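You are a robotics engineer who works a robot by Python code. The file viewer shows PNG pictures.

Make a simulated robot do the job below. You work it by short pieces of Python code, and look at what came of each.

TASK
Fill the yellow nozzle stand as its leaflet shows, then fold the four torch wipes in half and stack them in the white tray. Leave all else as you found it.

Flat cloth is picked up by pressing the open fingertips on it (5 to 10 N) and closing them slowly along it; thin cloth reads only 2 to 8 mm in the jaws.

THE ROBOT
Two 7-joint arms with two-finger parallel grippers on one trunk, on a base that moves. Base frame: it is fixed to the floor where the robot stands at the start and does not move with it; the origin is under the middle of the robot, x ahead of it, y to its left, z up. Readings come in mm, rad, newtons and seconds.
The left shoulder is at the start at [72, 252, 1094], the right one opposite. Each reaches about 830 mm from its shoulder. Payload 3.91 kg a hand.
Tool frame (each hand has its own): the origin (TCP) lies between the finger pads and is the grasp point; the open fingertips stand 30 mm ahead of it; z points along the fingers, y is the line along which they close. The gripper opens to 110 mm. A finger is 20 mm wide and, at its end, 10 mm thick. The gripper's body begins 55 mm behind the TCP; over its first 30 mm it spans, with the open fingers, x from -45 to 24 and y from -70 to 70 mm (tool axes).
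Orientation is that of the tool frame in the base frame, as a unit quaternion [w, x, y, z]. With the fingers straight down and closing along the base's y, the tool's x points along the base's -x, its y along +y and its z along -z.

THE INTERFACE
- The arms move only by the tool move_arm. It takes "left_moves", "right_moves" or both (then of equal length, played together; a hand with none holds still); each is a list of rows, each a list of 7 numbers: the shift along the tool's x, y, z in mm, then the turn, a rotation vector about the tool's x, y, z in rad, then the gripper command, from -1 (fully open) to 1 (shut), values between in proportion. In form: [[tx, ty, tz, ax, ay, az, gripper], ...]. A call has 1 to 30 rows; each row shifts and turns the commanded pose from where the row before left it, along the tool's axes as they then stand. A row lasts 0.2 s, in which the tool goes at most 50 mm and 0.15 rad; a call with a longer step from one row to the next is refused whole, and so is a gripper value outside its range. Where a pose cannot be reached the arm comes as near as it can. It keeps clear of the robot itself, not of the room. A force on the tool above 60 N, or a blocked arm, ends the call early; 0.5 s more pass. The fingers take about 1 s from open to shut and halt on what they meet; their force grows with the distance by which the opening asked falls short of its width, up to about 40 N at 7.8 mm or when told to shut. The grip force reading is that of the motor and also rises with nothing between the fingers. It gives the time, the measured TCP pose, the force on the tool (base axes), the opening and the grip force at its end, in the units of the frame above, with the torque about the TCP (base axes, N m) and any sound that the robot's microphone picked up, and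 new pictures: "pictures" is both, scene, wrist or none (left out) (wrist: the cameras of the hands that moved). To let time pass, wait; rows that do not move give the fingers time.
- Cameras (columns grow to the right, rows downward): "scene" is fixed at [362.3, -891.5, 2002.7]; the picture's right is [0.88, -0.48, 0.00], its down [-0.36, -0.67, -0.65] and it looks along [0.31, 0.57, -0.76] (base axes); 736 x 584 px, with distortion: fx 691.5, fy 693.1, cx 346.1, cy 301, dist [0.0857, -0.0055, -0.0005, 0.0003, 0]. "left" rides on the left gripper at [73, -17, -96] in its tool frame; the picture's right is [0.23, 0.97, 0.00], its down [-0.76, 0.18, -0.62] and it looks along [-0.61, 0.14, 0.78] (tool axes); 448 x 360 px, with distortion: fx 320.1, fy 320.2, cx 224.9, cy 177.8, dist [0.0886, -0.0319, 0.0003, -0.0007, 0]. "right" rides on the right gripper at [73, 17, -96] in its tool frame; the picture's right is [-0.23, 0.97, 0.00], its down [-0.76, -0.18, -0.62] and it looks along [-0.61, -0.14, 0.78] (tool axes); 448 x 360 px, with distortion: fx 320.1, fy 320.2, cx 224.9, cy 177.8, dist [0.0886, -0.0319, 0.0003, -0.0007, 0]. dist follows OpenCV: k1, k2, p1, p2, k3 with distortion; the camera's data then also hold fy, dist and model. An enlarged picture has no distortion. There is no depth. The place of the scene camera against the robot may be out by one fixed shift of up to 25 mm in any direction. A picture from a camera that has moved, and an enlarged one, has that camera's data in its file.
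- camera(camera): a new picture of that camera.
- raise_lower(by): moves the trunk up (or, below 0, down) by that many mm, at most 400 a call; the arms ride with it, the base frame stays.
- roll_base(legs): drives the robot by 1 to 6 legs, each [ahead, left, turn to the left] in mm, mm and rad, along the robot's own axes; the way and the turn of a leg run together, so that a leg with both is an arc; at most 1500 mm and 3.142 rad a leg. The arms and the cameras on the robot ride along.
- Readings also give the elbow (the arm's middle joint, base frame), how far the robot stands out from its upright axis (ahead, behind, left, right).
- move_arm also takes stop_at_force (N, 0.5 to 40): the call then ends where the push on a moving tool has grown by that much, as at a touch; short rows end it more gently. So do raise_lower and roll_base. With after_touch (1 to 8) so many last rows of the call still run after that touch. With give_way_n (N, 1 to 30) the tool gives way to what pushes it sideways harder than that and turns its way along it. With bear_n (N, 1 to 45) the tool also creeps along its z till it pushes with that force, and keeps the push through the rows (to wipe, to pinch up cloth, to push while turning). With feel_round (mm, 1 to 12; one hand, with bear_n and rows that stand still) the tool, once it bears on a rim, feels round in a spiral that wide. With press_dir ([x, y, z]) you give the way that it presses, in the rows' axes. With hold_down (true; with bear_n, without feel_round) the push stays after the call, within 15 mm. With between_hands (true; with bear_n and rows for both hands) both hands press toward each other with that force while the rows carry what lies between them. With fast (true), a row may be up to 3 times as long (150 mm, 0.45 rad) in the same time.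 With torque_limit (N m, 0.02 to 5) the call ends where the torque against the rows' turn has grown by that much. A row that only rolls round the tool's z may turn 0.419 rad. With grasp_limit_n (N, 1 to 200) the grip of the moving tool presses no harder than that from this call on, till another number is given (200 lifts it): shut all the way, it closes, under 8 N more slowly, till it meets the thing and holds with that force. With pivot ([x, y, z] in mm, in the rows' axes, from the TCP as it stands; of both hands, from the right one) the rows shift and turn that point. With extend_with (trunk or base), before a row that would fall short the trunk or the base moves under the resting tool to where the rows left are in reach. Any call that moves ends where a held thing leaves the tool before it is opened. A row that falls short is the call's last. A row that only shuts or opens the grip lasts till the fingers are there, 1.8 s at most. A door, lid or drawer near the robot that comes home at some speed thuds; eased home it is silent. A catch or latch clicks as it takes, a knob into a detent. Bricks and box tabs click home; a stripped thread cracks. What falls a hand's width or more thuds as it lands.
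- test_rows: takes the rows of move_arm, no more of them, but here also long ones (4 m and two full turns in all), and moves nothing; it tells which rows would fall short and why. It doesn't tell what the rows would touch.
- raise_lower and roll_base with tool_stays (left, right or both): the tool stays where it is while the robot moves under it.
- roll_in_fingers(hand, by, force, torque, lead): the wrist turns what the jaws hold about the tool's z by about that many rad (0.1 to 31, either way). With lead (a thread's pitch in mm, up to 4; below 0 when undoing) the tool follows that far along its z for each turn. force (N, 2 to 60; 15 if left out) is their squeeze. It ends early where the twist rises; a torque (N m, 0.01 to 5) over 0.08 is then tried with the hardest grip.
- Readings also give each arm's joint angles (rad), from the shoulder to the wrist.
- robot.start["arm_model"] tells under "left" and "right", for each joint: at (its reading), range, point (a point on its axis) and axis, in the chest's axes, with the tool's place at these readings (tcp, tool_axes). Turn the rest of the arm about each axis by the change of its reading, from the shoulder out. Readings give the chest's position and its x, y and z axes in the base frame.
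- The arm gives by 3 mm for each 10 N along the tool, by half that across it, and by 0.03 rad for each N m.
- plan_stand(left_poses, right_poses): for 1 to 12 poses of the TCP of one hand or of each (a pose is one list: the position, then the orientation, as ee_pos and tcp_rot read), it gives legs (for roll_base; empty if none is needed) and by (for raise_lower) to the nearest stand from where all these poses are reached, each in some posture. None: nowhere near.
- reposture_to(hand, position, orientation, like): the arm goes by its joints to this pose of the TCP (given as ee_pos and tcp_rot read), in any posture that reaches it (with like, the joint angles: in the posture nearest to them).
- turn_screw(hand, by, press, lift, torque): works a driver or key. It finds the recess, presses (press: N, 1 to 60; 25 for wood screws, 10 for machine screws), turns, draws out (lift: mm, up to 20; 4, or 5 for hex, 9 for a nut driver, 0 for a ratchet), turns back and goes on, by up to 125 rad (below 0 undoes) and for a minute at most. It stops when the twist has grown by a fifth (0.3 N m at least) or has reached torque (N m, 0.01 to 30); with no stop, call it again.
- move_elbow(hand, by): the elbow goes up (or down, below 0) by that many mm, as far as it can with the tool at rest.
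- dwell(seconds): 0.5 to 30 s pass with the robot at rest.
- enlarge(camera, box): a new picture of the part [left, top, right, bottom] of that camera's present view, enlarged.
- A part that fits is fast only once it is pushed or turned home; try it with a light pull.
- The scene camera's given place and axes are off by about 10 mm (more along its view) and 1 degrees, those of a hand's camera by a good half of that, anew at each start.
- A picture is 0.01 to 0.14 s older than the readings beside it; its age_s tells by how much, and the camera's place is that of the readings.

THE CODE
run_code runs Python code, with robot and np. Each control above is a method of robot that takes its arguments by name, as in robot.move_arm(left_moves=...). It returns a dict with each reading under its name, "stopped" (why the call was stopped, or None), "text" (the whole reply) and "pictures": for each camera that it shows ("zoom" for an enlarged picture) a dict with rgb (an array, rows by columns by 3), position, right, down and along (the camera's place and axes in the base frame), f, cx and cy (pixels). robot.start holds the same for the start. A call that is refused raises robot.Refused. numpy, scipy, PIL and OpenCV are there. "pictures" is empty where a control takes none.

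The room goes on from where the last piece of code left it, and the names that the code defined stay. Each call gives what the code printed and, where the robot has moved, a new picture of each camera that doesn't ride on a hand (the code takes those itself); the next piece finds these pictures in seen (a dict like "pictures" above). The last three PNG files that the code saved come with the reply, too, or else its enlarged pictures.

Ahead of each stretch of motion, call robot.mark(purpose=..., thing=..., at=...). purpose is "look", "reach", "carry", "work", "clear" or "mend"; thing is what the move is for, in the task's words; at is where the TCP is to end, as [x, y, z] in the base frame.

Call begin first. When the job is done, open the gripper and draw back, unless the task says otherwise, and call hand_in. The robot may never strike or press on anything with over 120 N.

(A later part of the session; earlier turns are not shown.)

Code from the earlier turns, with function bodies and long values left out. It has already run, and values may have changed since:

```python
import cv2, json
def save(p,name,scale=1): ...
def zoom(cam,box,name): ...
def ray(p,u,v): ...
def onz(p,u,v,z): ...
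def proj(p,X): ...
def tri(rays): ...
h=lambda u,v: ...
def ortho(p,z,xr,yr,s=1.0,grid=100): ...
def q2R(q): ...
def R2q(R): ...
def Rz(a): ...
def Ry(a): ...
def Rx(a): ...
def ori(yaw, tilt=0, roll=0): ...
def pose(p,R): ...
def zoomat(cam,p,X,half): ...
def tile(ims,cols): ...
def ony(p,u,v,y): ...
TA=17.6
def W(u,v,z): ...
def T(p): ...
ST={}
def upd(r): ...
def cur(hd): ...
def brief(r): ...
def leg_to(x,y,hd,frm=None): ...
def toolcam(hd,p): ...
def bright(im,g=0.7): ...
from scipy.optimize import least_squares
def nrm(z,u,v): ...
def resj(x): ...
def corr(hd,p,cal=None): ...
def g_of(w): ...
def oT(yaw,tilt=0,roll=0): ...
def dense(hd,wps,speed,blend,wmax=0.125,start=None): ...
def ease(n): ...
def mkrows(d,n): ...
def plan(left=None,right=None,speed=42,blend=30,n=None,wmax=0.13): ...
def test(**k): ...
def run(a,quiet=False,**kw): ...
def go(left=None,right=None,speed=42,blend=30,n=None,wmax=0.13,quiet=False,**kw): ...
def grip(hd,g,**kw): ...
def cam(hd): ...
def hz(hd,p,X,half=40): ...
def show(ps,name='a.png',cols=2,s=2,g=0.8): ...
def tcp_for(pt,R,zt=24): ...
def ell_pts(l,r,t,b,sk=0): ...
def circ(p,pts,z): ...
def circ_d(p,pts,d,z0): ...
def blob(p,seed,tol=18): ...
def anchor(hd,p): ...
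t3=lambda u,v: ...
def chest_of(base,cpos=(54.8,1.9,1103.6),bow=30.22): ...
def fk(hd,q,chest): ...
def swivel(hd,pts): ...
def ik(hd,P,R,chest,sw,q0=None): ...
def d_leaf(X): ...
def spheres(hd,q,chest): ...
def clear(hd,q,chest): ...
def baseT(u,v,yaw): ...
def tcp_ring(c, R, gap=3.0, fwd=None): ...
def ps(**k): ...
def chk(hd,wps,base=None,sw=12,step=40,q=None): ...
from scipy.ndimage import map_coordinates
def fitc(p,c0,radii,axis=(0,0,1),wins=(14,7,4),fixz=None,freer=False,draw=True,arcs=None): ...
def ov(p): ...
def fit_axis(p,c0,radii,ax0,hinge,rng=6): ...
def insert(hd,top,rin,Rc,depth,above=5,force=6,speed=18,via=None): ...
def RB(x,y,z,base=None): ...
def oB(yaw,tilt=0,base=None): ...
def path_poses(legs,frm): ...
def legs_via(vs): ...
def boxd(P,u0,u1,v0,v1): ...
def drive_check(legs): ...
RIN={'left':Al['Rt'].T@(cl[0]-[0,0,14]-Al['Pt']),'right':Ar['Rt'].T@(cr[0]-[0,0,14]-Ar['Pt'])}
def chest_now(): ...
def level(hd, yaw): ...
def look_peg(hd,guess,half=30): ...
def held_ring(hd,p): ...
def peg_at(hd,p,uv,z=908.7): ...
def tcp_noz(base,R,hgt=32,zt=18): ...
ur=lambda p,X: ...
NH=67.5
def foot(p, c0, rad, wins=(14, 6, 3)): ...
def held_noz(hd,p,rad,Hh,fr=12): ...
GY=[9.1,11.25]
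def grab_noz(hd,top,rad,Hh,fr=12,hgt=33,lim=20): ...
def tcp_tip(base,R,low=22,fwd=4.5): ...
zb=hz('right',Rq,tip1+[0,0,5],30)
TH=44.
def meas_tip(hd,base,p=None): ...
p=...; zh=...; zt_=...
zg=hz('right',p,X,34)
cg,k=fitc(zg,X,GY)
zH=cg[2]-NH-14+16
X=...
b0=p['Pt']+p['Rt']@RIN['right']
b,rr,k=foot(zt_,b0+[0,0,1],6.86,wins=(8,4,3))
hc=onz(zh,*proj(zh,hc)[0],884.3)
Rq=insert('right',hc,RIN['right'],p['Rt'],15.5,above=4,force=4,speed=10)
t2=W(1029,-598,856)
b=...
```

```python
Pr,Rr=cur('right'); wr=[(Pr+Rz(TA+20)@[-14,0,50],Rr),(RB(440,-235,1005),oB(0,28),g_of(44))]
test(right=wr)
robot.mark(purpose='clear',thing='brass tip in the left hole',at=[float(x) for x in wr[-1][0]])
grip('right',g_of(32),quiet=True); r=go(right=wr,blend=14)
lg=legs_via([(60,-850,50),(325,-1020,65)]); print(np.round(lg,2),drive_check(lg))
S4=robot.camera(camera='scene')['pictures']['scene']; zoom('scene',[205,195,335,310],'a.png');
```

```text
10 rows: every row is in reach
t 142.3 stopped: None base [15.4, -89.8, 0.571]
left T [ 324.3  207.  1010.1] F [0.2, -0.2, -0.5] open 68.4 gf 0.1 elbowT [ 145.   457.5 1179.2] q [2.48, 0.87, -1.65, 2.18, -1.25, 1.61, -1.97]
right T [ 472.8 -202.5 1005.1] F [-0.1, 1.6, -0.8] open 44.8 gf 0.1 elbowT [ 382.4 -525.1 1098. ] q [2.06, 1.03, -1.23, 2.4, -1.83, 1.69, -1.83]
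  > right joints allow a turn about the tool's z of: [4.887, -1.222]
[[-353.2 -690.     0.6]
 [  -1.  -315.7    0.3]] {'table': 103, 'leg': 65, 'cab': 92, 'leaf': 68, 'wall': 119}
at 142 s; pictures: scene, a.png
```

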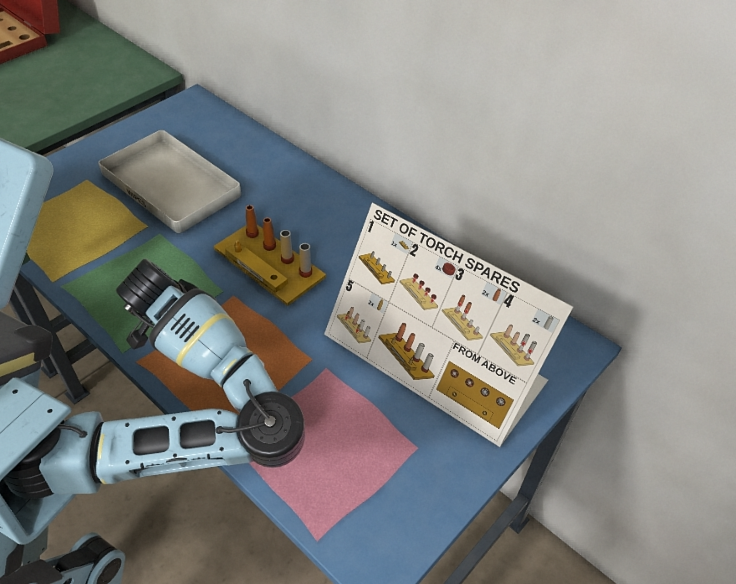

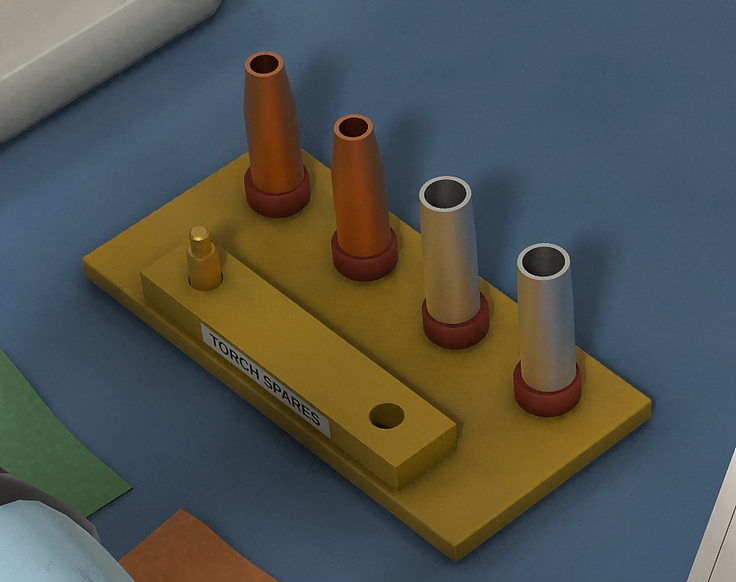

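```python
R5=oT(64,42); g5=tcp_tip(t2,R5,19.5,1)
robot.mark(purpose='reach',thing='brass tip behind the leaflet',at=[float(x) for x in g5])
r=upd(robot.roll_base(legs=lg)); brief(r); print(T([*r['robot x, y, heading'][:2],0]),np.degrees(r['robot x, y, heading'][2])-TA)
mid5=W(985,-740,935)
wr=[(W(850,-830,990),oT(60,32)),(W(950,-815,955),R5),(mid5,R5)]
chk('right',wr+[(g5+Rz(TA+64)@[-45,0,12],),(g5,)],None,sw=-10,step=25); test(right=wr+[(g5+Rz(TA+64)@[-45,0,12],),(g5,)])
Rq=cam('right'); show([Rq],s=3)
```

```text
t 154.1 stopped: stopped in leg 2: the robot was blocked (the scanner: something stands in the base's way); the commanded pose is now the measured one base [423.0, -827.1, 1.277]
left T [ 217.4 -477.5 1009.9] F [0.1, 0.1, -0.3] open 68.4 gf 0.0 elbowT [ -80.7 -403.4 1179.1] q [2.48, 0.87, -1.65, 2.18, -1.25, 1.61, -1.97]
right T [ 596.7 -692.4 1005.2] F [-1.1, 0.9, -0.8] open 44.8 gf 0.0 elbowT [ 736.2 -996.2 1097.9] q [2.06, 1.03, -1.23, 2.4, -1.83, 1.69, -1.83]
  > stops so far: 1
  > stopped in leg 2: the robot was blocked (the scanner: something stands in the base's way); the commanded pose is now the measured one
[ 153.1 -916.3    0. ] 55.56671043820612
[ 596.7 -692.4 1005.2] 0 (171, 287, 158) [2.04, 1.02, -1.2, 2.4, -1.84, 1.7, -1.83]
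[ 630.7 -710.9 1003.2] 0 (143, 289, 156) [2.01, 1.16, -1.18, 2.39, -1.84, 1.63, -1.97]
[ 664.7 -729.4 1001.1] 0 (115, 296, 154) [1.95, 1.29, -1.13, 2.37, -1.83, 1.55, -2.12]
[ 698.7 -747.8  999.1] 0 (88, 307, 151) [1.84, 1.39, -1.03, 2.32, -1.81, 1.48, -2.26]
[ 732.7 -766.3  997. ] 0 (67, 305, 149) [1.56, 1.48, -0.76, 2.26, -1.79, 1.41, -2.41]
[ 766.8 -784.8  995. ] 0 (57, 271, 147) [2.92, 1.57, -2.17, 2.19, -1.74, 1.3, -2.55]
[ 800.8 -803.3  993. ] 0 (62, 237, 145) [2.92, 1.63, -2.16, 2.1, -1.72, 1.29, -2.71]
[ 834.9 -820.9  990.5] 0 (79, 202, 142) [2.74, 1.66, -1.99, 2.0, -1.68, 1.26, -2.86]
[ 870.1 -826.6  982.8] 6 (92, 171, 134) [1.74, 1.66, -1.1, 1.9, -1.61, 1.08, -2.95]
[ 906.3 -821.6  970.3] 24 (81, 148, 118) [0.93, 1.71, -0.44, 1.83, -1.6, 0.85, -2.95]
[ 940.4 -813.1  958. ] 40 (71, 125, 101) [0.52, 1.75, -0.16, 1.75, -1.59, 0.66, -2.95]
[ 962.6 -787.9  947.8] 44 (54, 106, 87) [0.05, 1.77, 0.27, 1.65, -1.6, 0.6, -2.95]
[ 978.2 -753.6  938.7] 44 (37, 92, 79) [-0.38, 1.82, 0.69, 1.54, -1.6, 0.6, -2.95]
[ 989.4 -717.8  930.4] 45 (32, 82, 70) [-0.64, 1.9, 0.94, 1.44, -1.6, 0.59, -2.95]
[ 997.1 -680.6  922.5] 45 (19, 76, 63) [-0.8, 1.99, 1.09, 1.33, -1.6, 0.6, -2.95]
[1007.4 -644.5  914. ] 50 (-7, 70, 54) [-0.9, 2.09, 1.18, 1.21, -1.6, 0.59, -2.95]
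[1022.9 -610.5  904.3] 60 (-17, 64, 43) [-0.96, 2.19, 1.22, 1.08, -1.6, 0.57, -2.95]
17 rows: right hand would fall short: row 9, 10, 11, 16, 17 (row 9: joint 7 at its end (1 is at the shoulder); short by 11.0 mm and 0.017 rad; another posture of the arm reaches the last pose; with extend_with the robot looks for a place from which the rows are in reach)
at 154 s; pictures: scene, a.png
```

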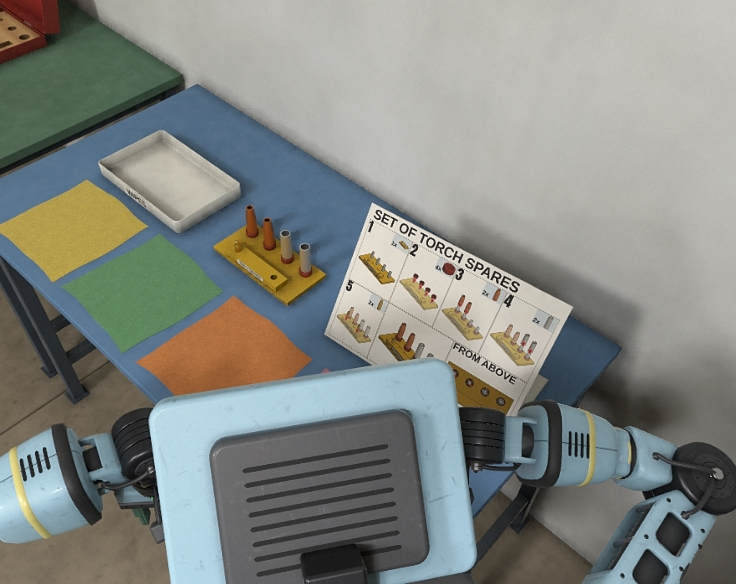

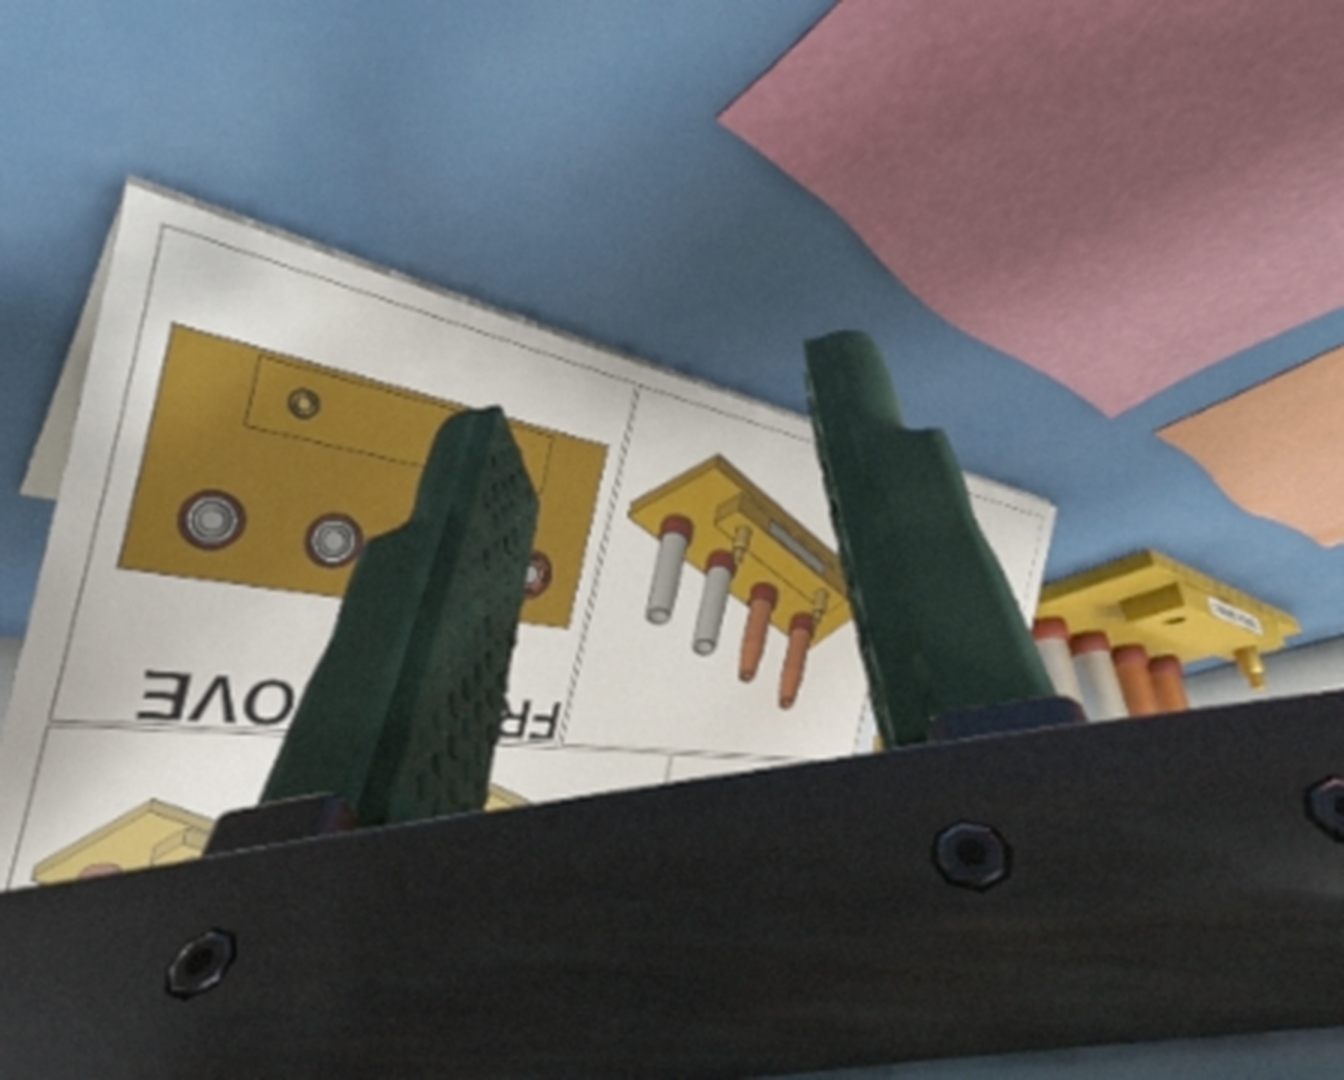

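```python
for bb in [(295,-1042,60),(320,-1060,62)]:
    print(bb); R5=oT(62,42); g5=tcp_tip(t2,R5,19.5,1); c=chest_of(baseT(*bb)); q=[1.87,0.86,-1.28,1.04,-1.96,1.05,-2.76]
    for P_,R_ in [(W(860,-840,985),oT(50,32)),(W(950,-820,955),oT(54,42)),(W(985,-740,930),oT(60,42)),(g5+Rz(TA+62)@[-45,0,12],R5),(g5,R5)]:
        q,e=ik('right',P_,R_,c,-10,q); print('  ',T(P_),round(e),clear('right',q,c),np.round(q,2).tolist())
lg=legs_via([(215,-990,56),(310,-1055,61)]); print(np.round(lg,2),drive_check(lg))
robot.mark(purpose='reach',thing='brass tip behind the leaflet',at=[float(x) for x in g5])
r=upd(robot.roll_base(legs=lg)); brief(r); print(T([*r['robot x, y, heading'][:2],0]),np.degrees(r['robot x, y, heading'][2])-TA)
```

```text
(295, -1042, 60)
   [ 860. -840.  985.] 0 (103, 160, 137) [1.54, 1.43, -0.78, 2.31, -1.94, 1.49, -2.15]
   [ 950. -820.  955.] 0 (91, 99, 102) [0.89, 1.42, -0.26, 2.09, -2.11, 1.16, -2.42]
   [ 985. -740.  930.] 0 (59, 57, 77) [1.57, 1.24, -0.98, 1.77, -2.07, 1.03, -2.59]
   [1001.4 -650.   916.3] 0 (22, 38, 64) [1.8, 0.99, -1.22, 1.43, -2.04, 0.96, -2.69]
   [1022.5 -610.2  904.3] 0 (28, 17, 52) [1.85, 0.85, -1.28, 1.17, -1.99, 0.9, -2.8]
(320, -1060, 62)
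   [ 860. -840.  985.] 0 (103, 127, 137) [1.61, 1.41, -0.85, 2.36, -1.96, 1.54, -2.05]
   [ 950. -820.  955.] 0 (91, 99, 102) [0.84, 1.42, -0.22, 2.16, -2.15, 1.2, -2.33]
   [ 985. -740.  930.] 0 (59, 57, 77) [1.53, 1.26, -0.95, 1.84, -2.13, 1.07, -2.5]
   [1001.4 -650.   916.3] 0 (22, 38, 64) [1.78, 1.01, -1.21, 1.5, -2.1, 0.99, -2.59]
   [1022.5 -610.2  904.3] 0 (28, 17, 52) [1.83, 0.88, -1.27, 1.26, -2.05, 0.93, -2.7]
[[ -26.1  -92.6    0. ]
 [  -5.8 -115.     0.1]] {'table': 122, 'leg': 92, 'cab': 58, 'leaf': 83, 'wall': 134}
t 156.8 stopped: None base [617.5, -917.6, 1.37]
left T [ 334.8 -614.  1009.9] F [0.4, 0.2, -0.2] open 68.4 gf 0.0 elbowT [  30.8 -568.  1180. ] q [2.48, 0.87, -1.65, 2.18, -1.25, 1.61, -1.97]
right T [ 732.6 -792.1 1004.5] F [-1.4, 1.0, -0.8] open 44.8 gf 0.1 elbowT [  900.  -1081.7  1098. ] q [2.06, 1.03, -1.23, 2.4, -1.83, 1.69, -1.83]
  > stops so far: 1
[  311.1 -1061.4     0. ] 60.89521793292278
at 157 s; pictures: scene
```

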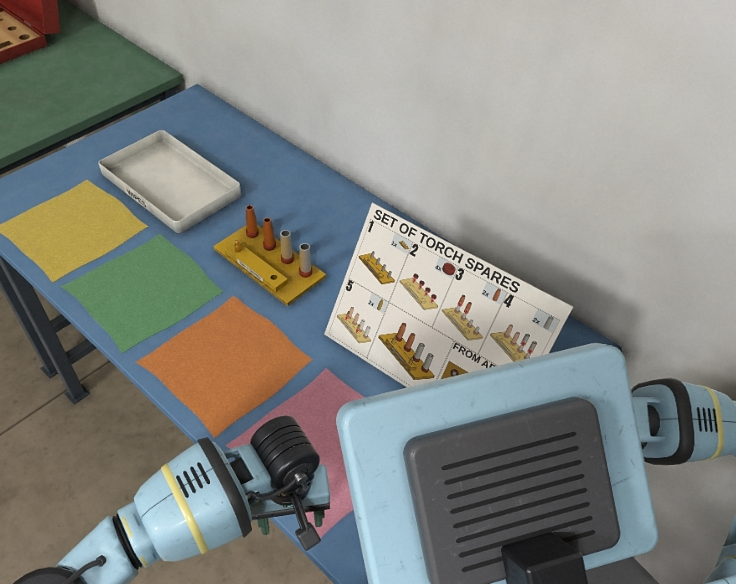

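```python
S5z=[robot.enlarge(camera='scene',box=b)['pictures']['zoom'] for b in([110,280,330,454],)]
R5=oT(63,42); g5=tcp_tip(t2,R5,19.5,1)
wr=[(W(860,-840,985),oT(54,34)),(W(955,-812,955),oT(56,42)),(W(992,-725,928),oT(62,42))]
chk('right',wr+[(g5+W(-14,-42,10),R5),(g5,)],None,sw=-10,step=40); test(right=wr+[(g5+W(-14,-42,10),R5),(g5,)])
r=go(right=wr,speed=38,blend=25); print(clear('right',ST['right_joint angles'],chest_now()))
Rq=cam('right'); zr=hz('right',Rq,t2+[0,0,22],45); show([Rq,zr])
```

```text
[ 732.6 -792.1 1004.5] 0 (85, 123, 157) [2.04, 1.02, -1.2, 2.4, -1.84, 1.7, -1.83]
[ 775.3 -808.1  998. ] 0 (74, 121, 150) [1.98, 1.17, -1.17, 2.4, -1.89, 1.63, -1.93]
[ 817.9 -824.2  991.4] 0 (82, 125, 143) [1.86, 1.3, -1.08, 2.38, -1.94, 1.55, -2.03]
[ 860.5 -835.3  983.7] 0 (100, 133, 135) [1.61, 1.4, -0.88, 2.33, -1.99, 1.46, -2.14]
[ 902.9 -827.4  971.5] 0 (90, 138, 121) [1.35, 1.41, -0.67, 2.24, -2.06, 1.34, -2.25]
[ 943.4 -812.9  958.2] 0 (84, 103, 107) [1.24, 1.39, -0.6, 2.11, -2.12, 1.21, -2.36]
[ 968.3 -780.8  945.3] 0 (69, 76, 93) [1.44, 1.32, -0.83, 1.96, -2.12, 1.12, -2.45]
[ 985.4 -739.9  932.8] 0 (59, 56, 80) [1.61, 1.22, -1.03, 1.79, -2.1, 1.06, -2.54]
[ 998.4 -697.1  922.7] 0 (56, 41, 70) [1.72, 1.1, -1.15, 1.62, -2.08, 1.01, -2.61]
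[1009.2 -653.2  914.1] 0 (32, 30, 62) [1.8, 0.97, -1.23, 1.43, -2.06, 0.96, -2.67]
[1022.7 -610.4  904.3] 0 (30, 16, 52) [1.85, 0.83, -1.29, 1.19, -2.02, 0.91, -2.76]
13 rows: every row is in reach
t 159.6 stopped: None base [619.9, -913.5, 1.365]
left T [ 333.6 -613.7 1010. ] F [0.3, 0.0, -0.2] open 68.4 gf 0.0 elbowT [  29.8 -567.6 1179. ] q [2.48, 0.87, -1.65, 2.18, -1.25, 1.61, -1.97]
right T [ 991.7 -725.5  928.6] F [-1.4, 1.1, -1.5] open 44.8 gf 0.0 elbowT [  899.1 -1144.5  1064. ] q [1.84, 1.21, -1.32, 1.72, -2.05, 0.96, -2.55]
  > right joints allow a turn about the tool's z of: [6.283, -0.524]
  > stops so far: 1
(60, 48, 76)
at 160 s; pictures: scene, a.png
```

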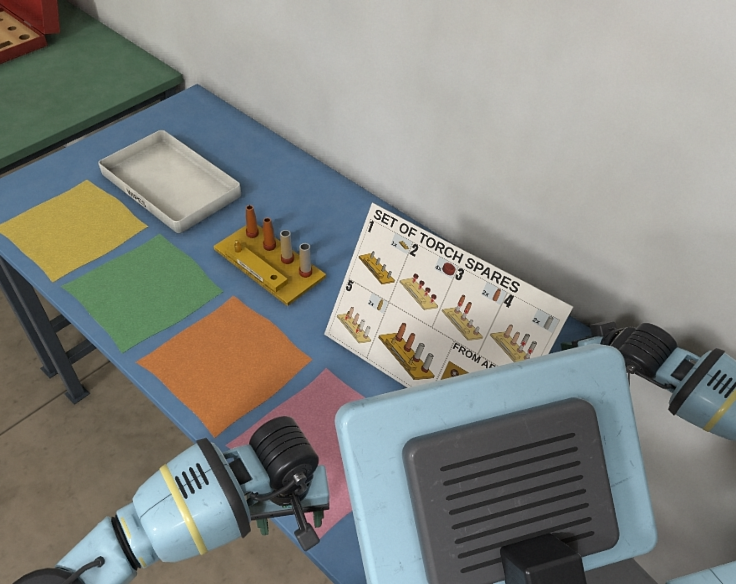

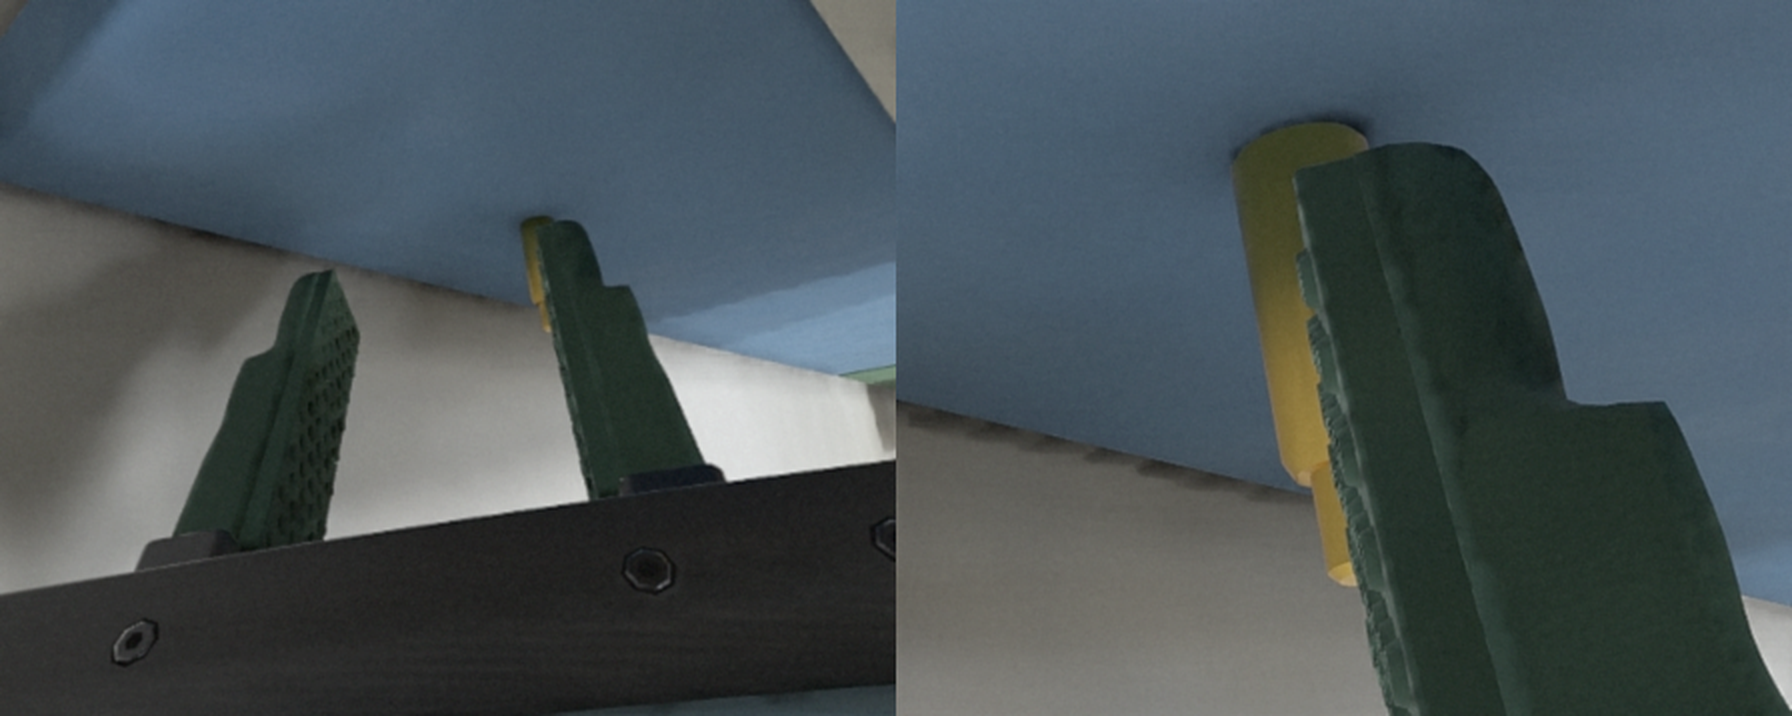

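```python
def vert_fit(p1,uv1,p2,uv2,Hh):
    o1,d1=ray(p1,*uv1); o2,d2=ray(p2,*uv2); s=np.linalg.lstsq(np.c_[d1,-d2],o2-o1-[0,0,Hh],rcond=None)[0]; return o1+s[0]*d1
X=vert_fit(zr,h(1301-896,150),zr,h(1360-896,575),43); print(T(X),T(onz(zr,*h(1301-896,150),857)))
print('wall',T(onz(Rq,*h(0,183),856)),T(onz(Rq,*h(500,298),856)),'leaflet foot',T(onz(Rq,*h(808,0),858)),T(onz(Rq,*h(895,122),858)))
t2=onz(zr,*h(1301-896,150),857)-[0,0,1]; g5=tcp_tip(t2,R5,19.5,1); pre=g5+W(-15,-42,12); anchor('right',zr)
chk('right',[(pre,R5),(g5,)],None,sw=-3,step=100)
r=go(right=[(pre,R5)],speed=28); print(clear('right',ST['right_joint angles'],chest_now()))
Rq=cam('right'); zr=hz('right',Rq,t2+[0,0,22],55); show([Rq,zr])
```

```text
[1025.9 -605.7  858.5] [1027.7 -602.   857. ]
wall [1102.1 -758.9  856. ] [1101.7 -515.7  856. ] leaflet foot [ 923.8 -663.4  858. ] [ 913.1 -567.9  858. ]
[ 992.6 -725.9  928.7] 0 (61, 47, 76) [1.89, 1.21, -1.37, 1.72, -2.04, 0.95, -2.54]
[ 998.3 -697.4  923.6] 0 (56, 41, 71) [1.91, 1.13, -1.41, 1.62, -2.03, 0.93, -2.56]
[1004.3 -669.   918.3] 0 (38, 35, 66) [1.93, 1.04, -1.43, 1.5, -2.01, 0.9, -2.6]
[1012.  -641.3  911.8] 0 (28, 27, 59) [1.94, 0.95, -1.45, 1.36, -1.98, 0.88, -2.65]
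[1021.4 -614.4  904.3] 0 (29, 17, 52) [1.94, 0.85, -1.46, 1.21, -1.94, 0.84, -2.72]
t 161.0 stopped: None base [619.9, -913.5, 1.365]
left T [ 333.6 -613.8 1010.1] F [0.1, 0.0, -0.2] open 68.4 gf 0.0 elbowT [  29.8 -567.6 1180. ] q [2.48, 0.87, -1.65, 2.18, -1.25, 1.61, -1.97]
right T [1004.8 -656.2  917.3] F [-1.8, 1.1, -1.9] open 44.8 gf 0.1 elbowT [  895.2 -1073.9  1051. ] q [1.85, 0.99, -1.31, 1.45, -2.04, 0.94, -2.63]
  > right joints allow a turn about the tool's z of: [6.283, -0.349]
  > stops so far: 1
(30, 34, 65)
at 161 s; pictures: scene, a.png
```

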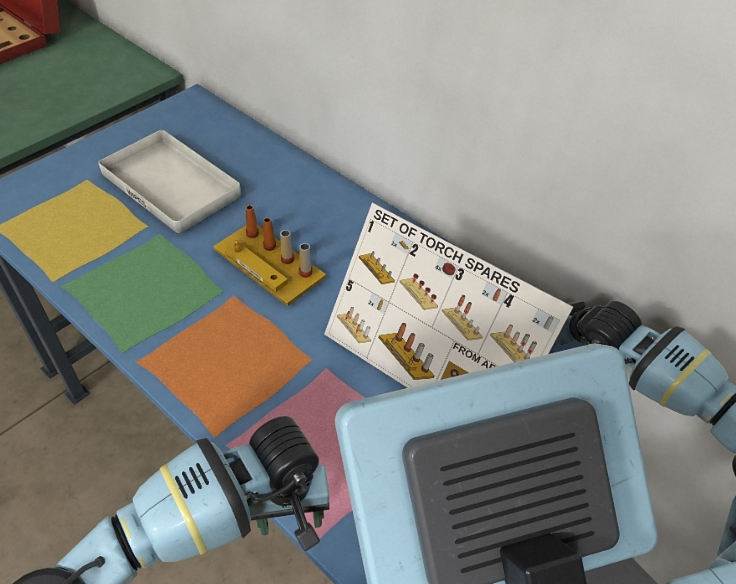

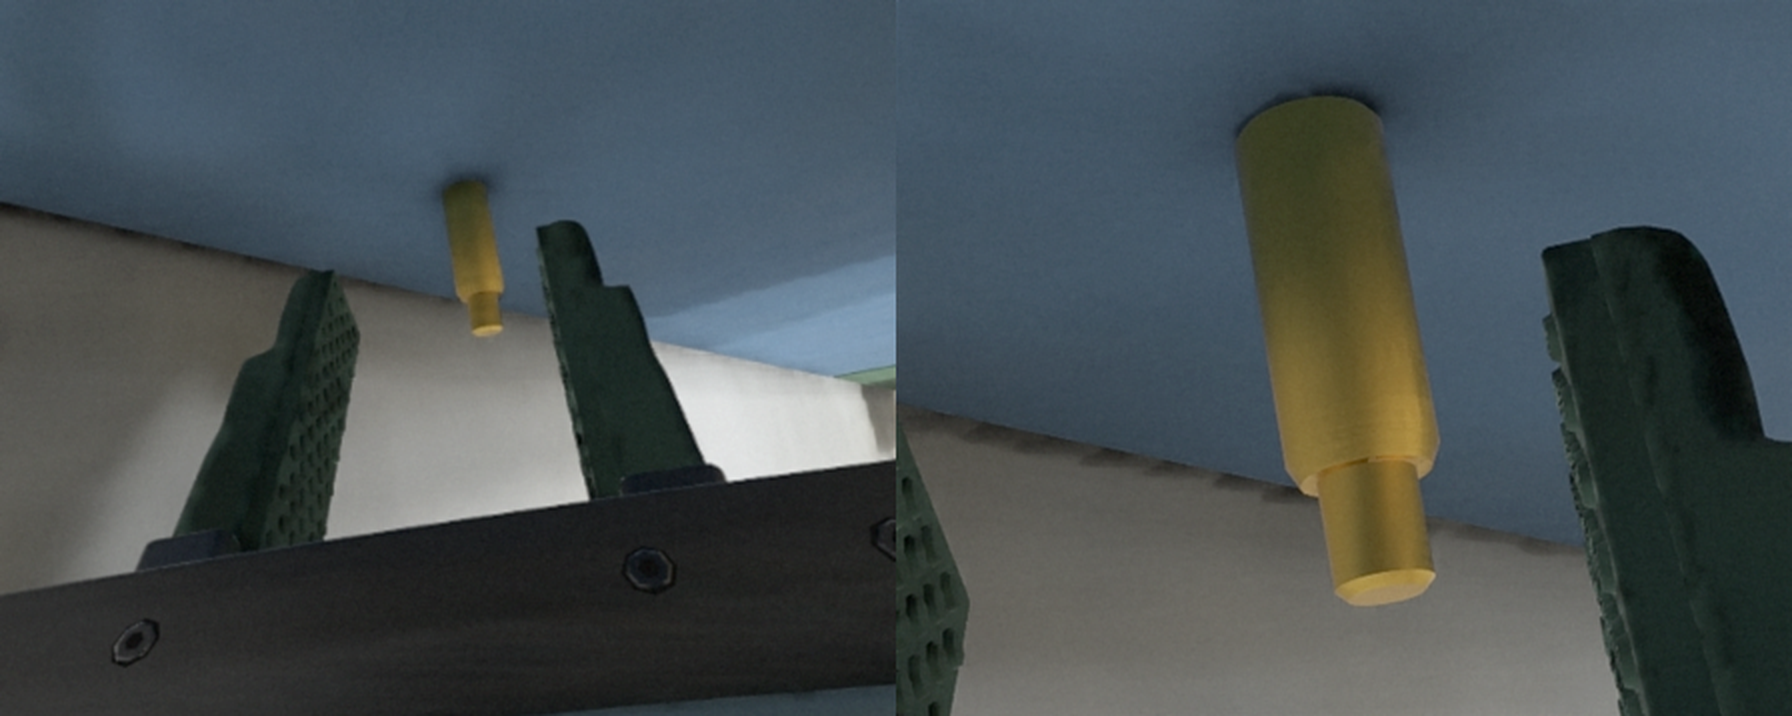

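```python
def solve_tip(hd,base,p=None,verbose=True):
    p=cam(hd) if p is None else p
    z1=hz(hd,p,base+[0,0,TH],30); z2=hz(hd,p,base+[0,0,3],30)
    t,k=fitc(z1,base+[0,0,TH],[3.52],wins=(10,5,3),fixz=base[2]+TH); uv=proj(z1,t)[0]
    b,rr,k2=foot(z2,base+[0,0,1],6.86,wins=(14,6,3)); zb_=base[2]
    for it in range(3):
        uvb=proj(z2,b)[0]; X=vert_fit(z2,uvb,z1,uv,TH-1); z2.pop('ov',None); b,rr,k2=foot(z2,X,6.86,wins=(4,3))
    B=b-[0,0,1]; tt=onz(z1,*uv,B[2]+TH)
    if verbose: print('tip base',np.round(T(B),2).tolist(),'top',np.round(T(tt),2).tolist(),rr,k,k2)
    return p,z1,z2,B
X=vert_fit(zr,h(1310-896,128),zr,h(1388-896,595),43)-[0,0,1]; print(T(X))
p,z1,z2,t2=solve_tip('right',X,Rq); anchor('right',p); g5=tcp_tip(t2,R5,19.5,0.5); print(T(g5))
chk('right',[(g5,R5)],None,sw=-8,step=200)
r=go(right=[(g5+Rz(TA+63)@[-16,0,4],R5,g_of(36)),(g5,)],speed=16,blend=6)
p,z3,z4,t2=solve_tip('right',t2); print(p['Rt'].T@(t2+[0,0,26]-p['Pt'])); show([ov(z1),ov(z2),p,ov(z3)])
```

```text
[1024.8 -605.7  857.3]
tip base [1025.46, -604.96, 857.03] top [1025.79, -604.95, 901.03] 6.51 71 26
[1019.4 -616.9  905.3]
[1005.9 -656.7  917.2] 0 (31, 33, 65) [1.84, 0.99, -1.29, 1.45, -2.04, 0.95, -2.64]
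[1012.6 -636.8  911.3] 0 (27, 26, 59) [1.85, 0.93, -1.31, 1.34, -2.03, 0.92, -2.68]
[1019.4 -616.9  905.3] 0 (28, 19, 53) [1.87, 0.86, -1.33, 1.23, -2.0, 0.9, -2.73]
t 162.5 stopped: None base [619.9, -913.5, 1.365]
left T [ 333.6 -613.7 1010. ] F [0.1, -0.1, -0.2] open 68.4 gf 0.0 elbowT [  29.7 -567.5 1178.9] q [2.48, 0.87, -1.65, 2.18, -1.25, 1.61, -1.97]
right T [1017.8 -615.7  906.2] F [-1.8, 1.3, -1.5] open 36.9 gf 0.0 elbowT [  884.3 -1028.3  1045.1] q [1.86, 0.85, -1.31, 1.24, -2.02, 0.9, -2.73]
  > right joints allow a turn about the tool's z of: [6.283, -0.349]
  > stops so far: 1
tip base [1025.1, -604.85, 856.7] top [1025.28, -604.99, 900.7] 6.55 58 22
[ 6.  -0.4 25.9]
at 162 s; pictures: scene, a.png
```

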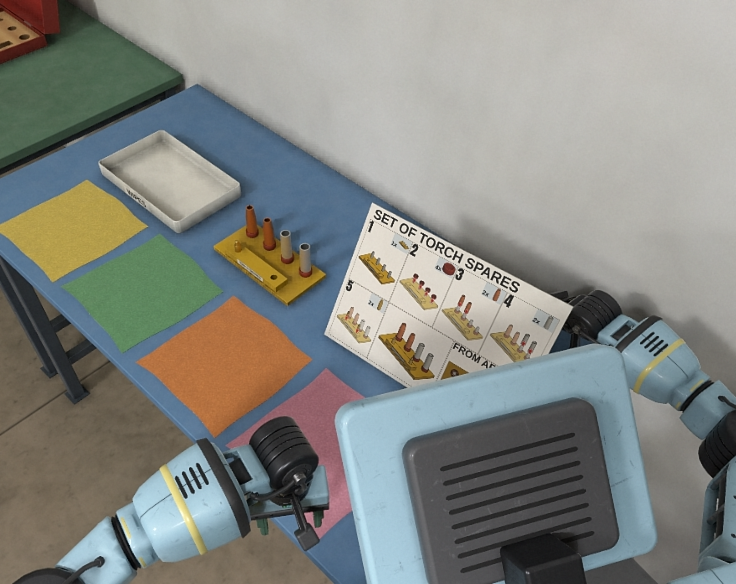

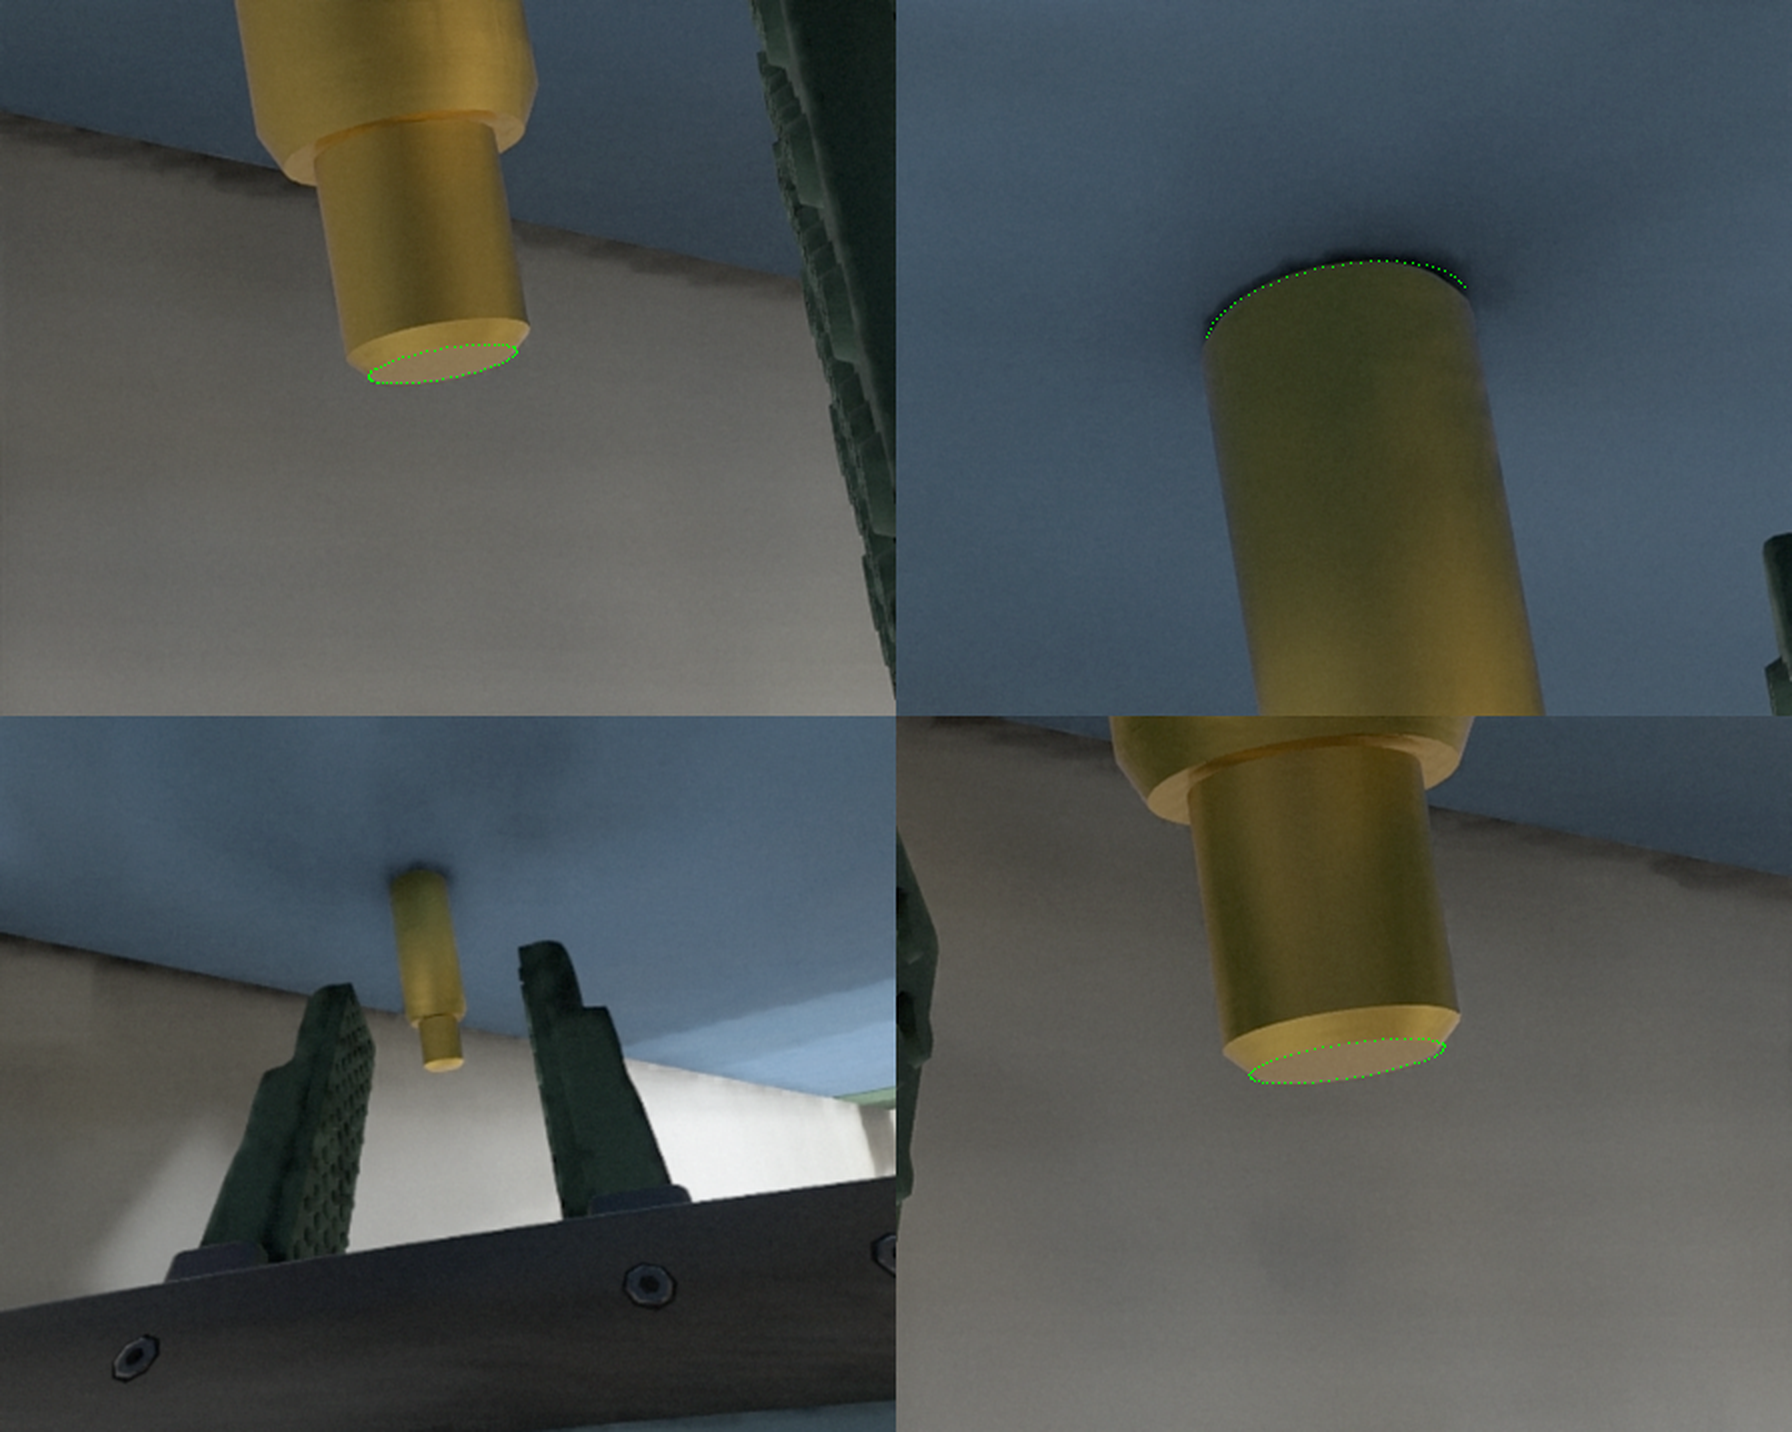

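```python
def sil(p,base,rad,hs,free='xy',wins=(10,4,2.5)):
    im=cv2.GaussianBlur(np.ascontiguousarray(p['rgb']).astype('float32'),(0,0),0.8); o=np.asarray(p['position']); x=np.r_[base[:2],rad]; hs=np.asarray(hs,float)
    def pts(x):
        d=o[:2]-x[:2]; a=np.arctan2(d[1],d[0]); b=np.arccos(x[2]/np.linalg.norm(d))
        return np.array([[x[0]+x[2]*np.cos(a+s*b),x[1]+x[2]*np.sin(a+s*b),base[2]+hh] for s in(1,-1) for hh in hs])
    for w in wins:
        X=pts(x); uv=proj(p,X); t=proj(p,X+[0,0,.1])-uv; t/=np.linalg.norm(t,axis=1)[:,None]; n=np.c_[-t[:,1],t[:,0]]; s=np.arange(-w,w+.01,.125); Q=uv[:,None]+s[None,:,None]*n[:,None]
        V=sum(np.stack([map_coordinates(im[...,k],[Q[...,1]+j*t[:,1,None],Q[...,0]+j*t[:,0,None]],order=1,mode='nearest') for k in range(3)],-1) for j in range(-3,4))
        G=np.linalg.norm(V[:,8:]-V[:,:-8],axis=2); E=uv+s[4:-4][G.argmax(1)][:,None]*n
        dv=(o[:2]-base[:2])/np.linalg.norm(o[:2]-base[:2])
        sol=least_squares(lambda y:np.r_[((proj(p,pts(y))-E)*n).sum(1),(y[2]-rad)*1000 if free=='xy' else ((y[:2]-base[:2])@dv)*1000],x,loss='soft_l1',f_scale=.4); x=sol.x
    ov_=p.setdefault('ov',np.ascontiguousarray(p['rgb']).copy())
    for u,v in proj(p,pts(x)):
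        if 0<=u<ov_.shape[1]-1 and 0<=v<ov_.shape[0]-1: ov_[int(round(v)),int(round(u))]=(0,255,0)
    return x,int((np.abs(sol.fun[:-1])<.6).sum())
np.set_printoptions(precision=3,suppress=True)
print('tip1 hover',sil(zt_,b0,6.9,np.linspace(4,16,13),free='r'),b0)
print('tip1 table',sil(zb,W(656.0,-206.0,854.7),6.9,np.linspace(4,16,13),free='r'))
r=grip('right',1,grasp_limit_n=20)
p=cam('right'); zs=hz('right',p,t2+[0,0,10],32); z1=hz('right',p,t2+[0,0,TH],30)
for rad in(6.9,7.0): x,k=sil(zs,t2,rad,np.linspace(4,16,13)); print(rad,T(np.r_[x[:2],0]),k)
c,k=fitc(z1,t2+[0,0,TH],[3.52],wins=(10,5,3)); print('top by size',T(c),k)
np.set_printoptions(precision=1,suppress=True); show([ov(zt_),ov(zb),ov(zs),ov(z1)])
```

```text
tip1 hover (array([681.355, 205.554,   6.944]), 26) [681.345 205.572 905.197]
tip1 table (array([687.53 ,   2.138,   6.915]), 20)
t 163.9 stopped: None base [619.9, -913.5, 1.365]
left T [ 333.554 -613.683 1010.   ] F [0.1, 0.1, -0.1] open 68.4 gf 0.2 elbowT [  29.682 -567.541 1178.9  ] q [2.48, 0.87, -1.65, 2.18, -1.25, 1.61, -1.97]
right T [1017.753 -615.761  904.9  ] F [-1.8, 1.2, -1.6] open 12.9 gf 18.8 elbowT [  884.262 -1028.309  1045.1  ] q [1.86, 0.85, -1.31, 1.24, -2.02, 0.9, -2.73]
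  > right joints allow a turn about the tool's z of: [6.283, -0.349]
  > stops so far: 1
6.9 [1027.124 -601.233    0.   ] 4
7.0 [1028.251 -599.566    0.   ] 6
top by size [1029.241 -596.077  899.034] 40
at 164 s; pictures: scene, a.png
```

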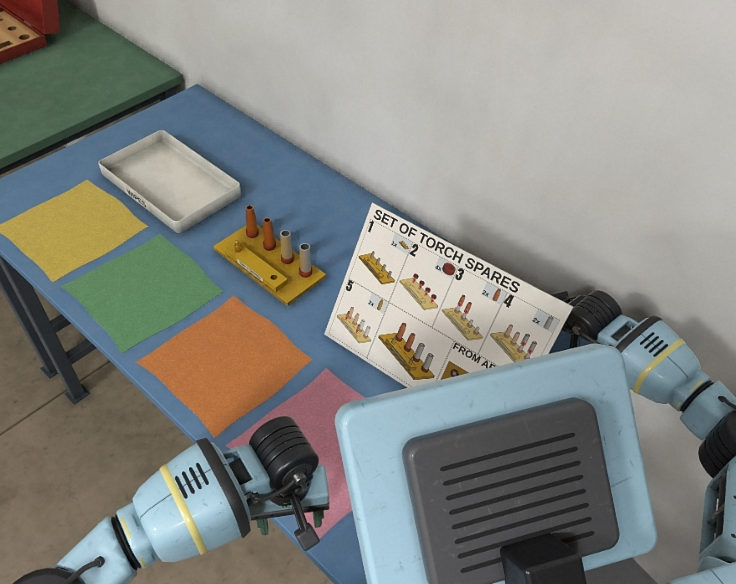

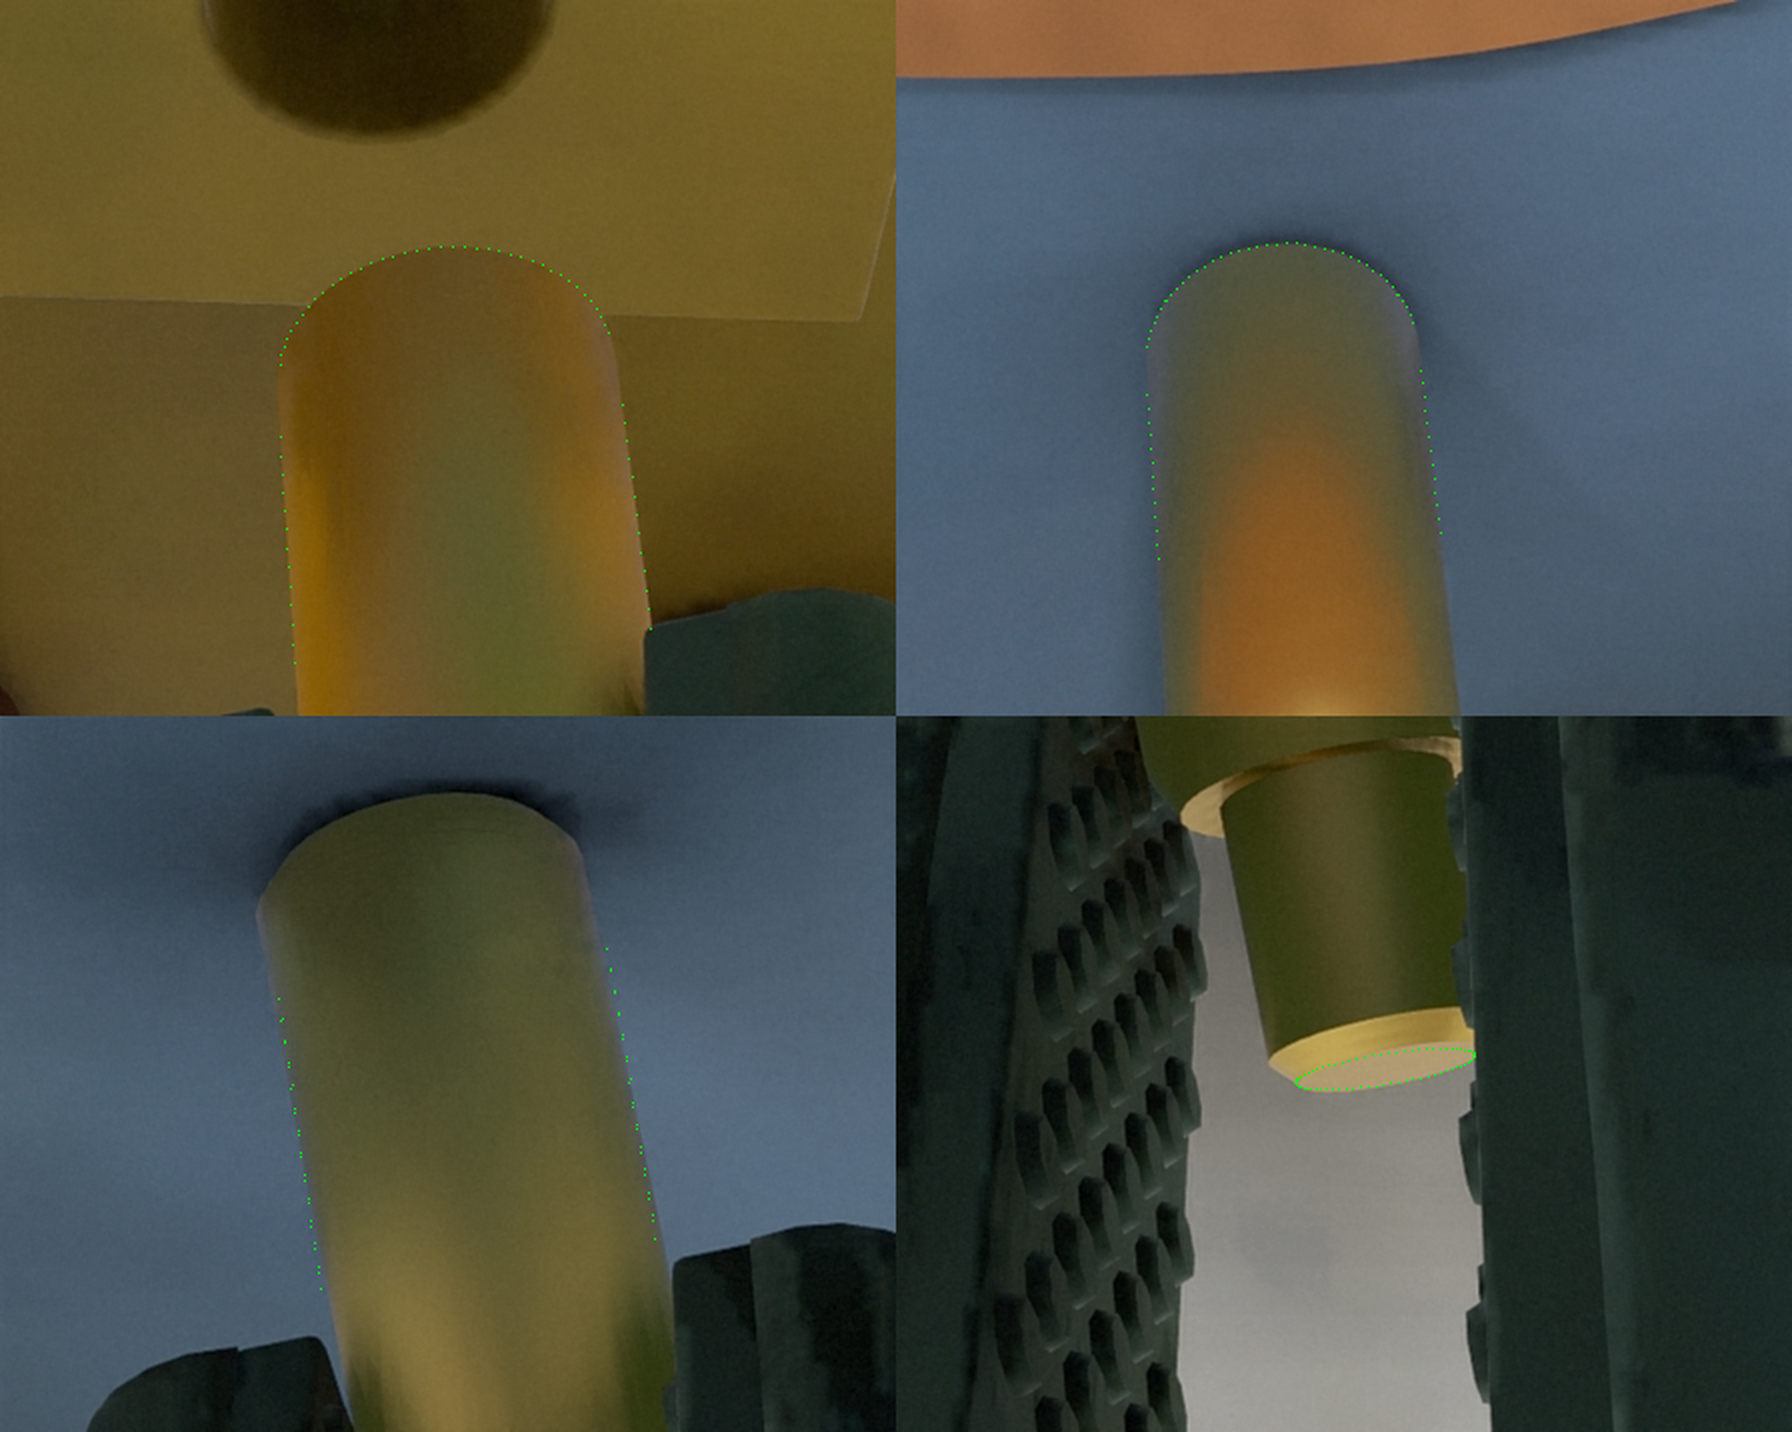

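```python
zw=hz('right',p,t2+[0,0,22],62); print(p['Rt'][2], T(p['Pt']))
show([p,zw,z4,z3])
```

```text
[-0.7 -0.  -0.7] [1018.9 -616.2  904.9]
at 164 s; pictures: a.png
```

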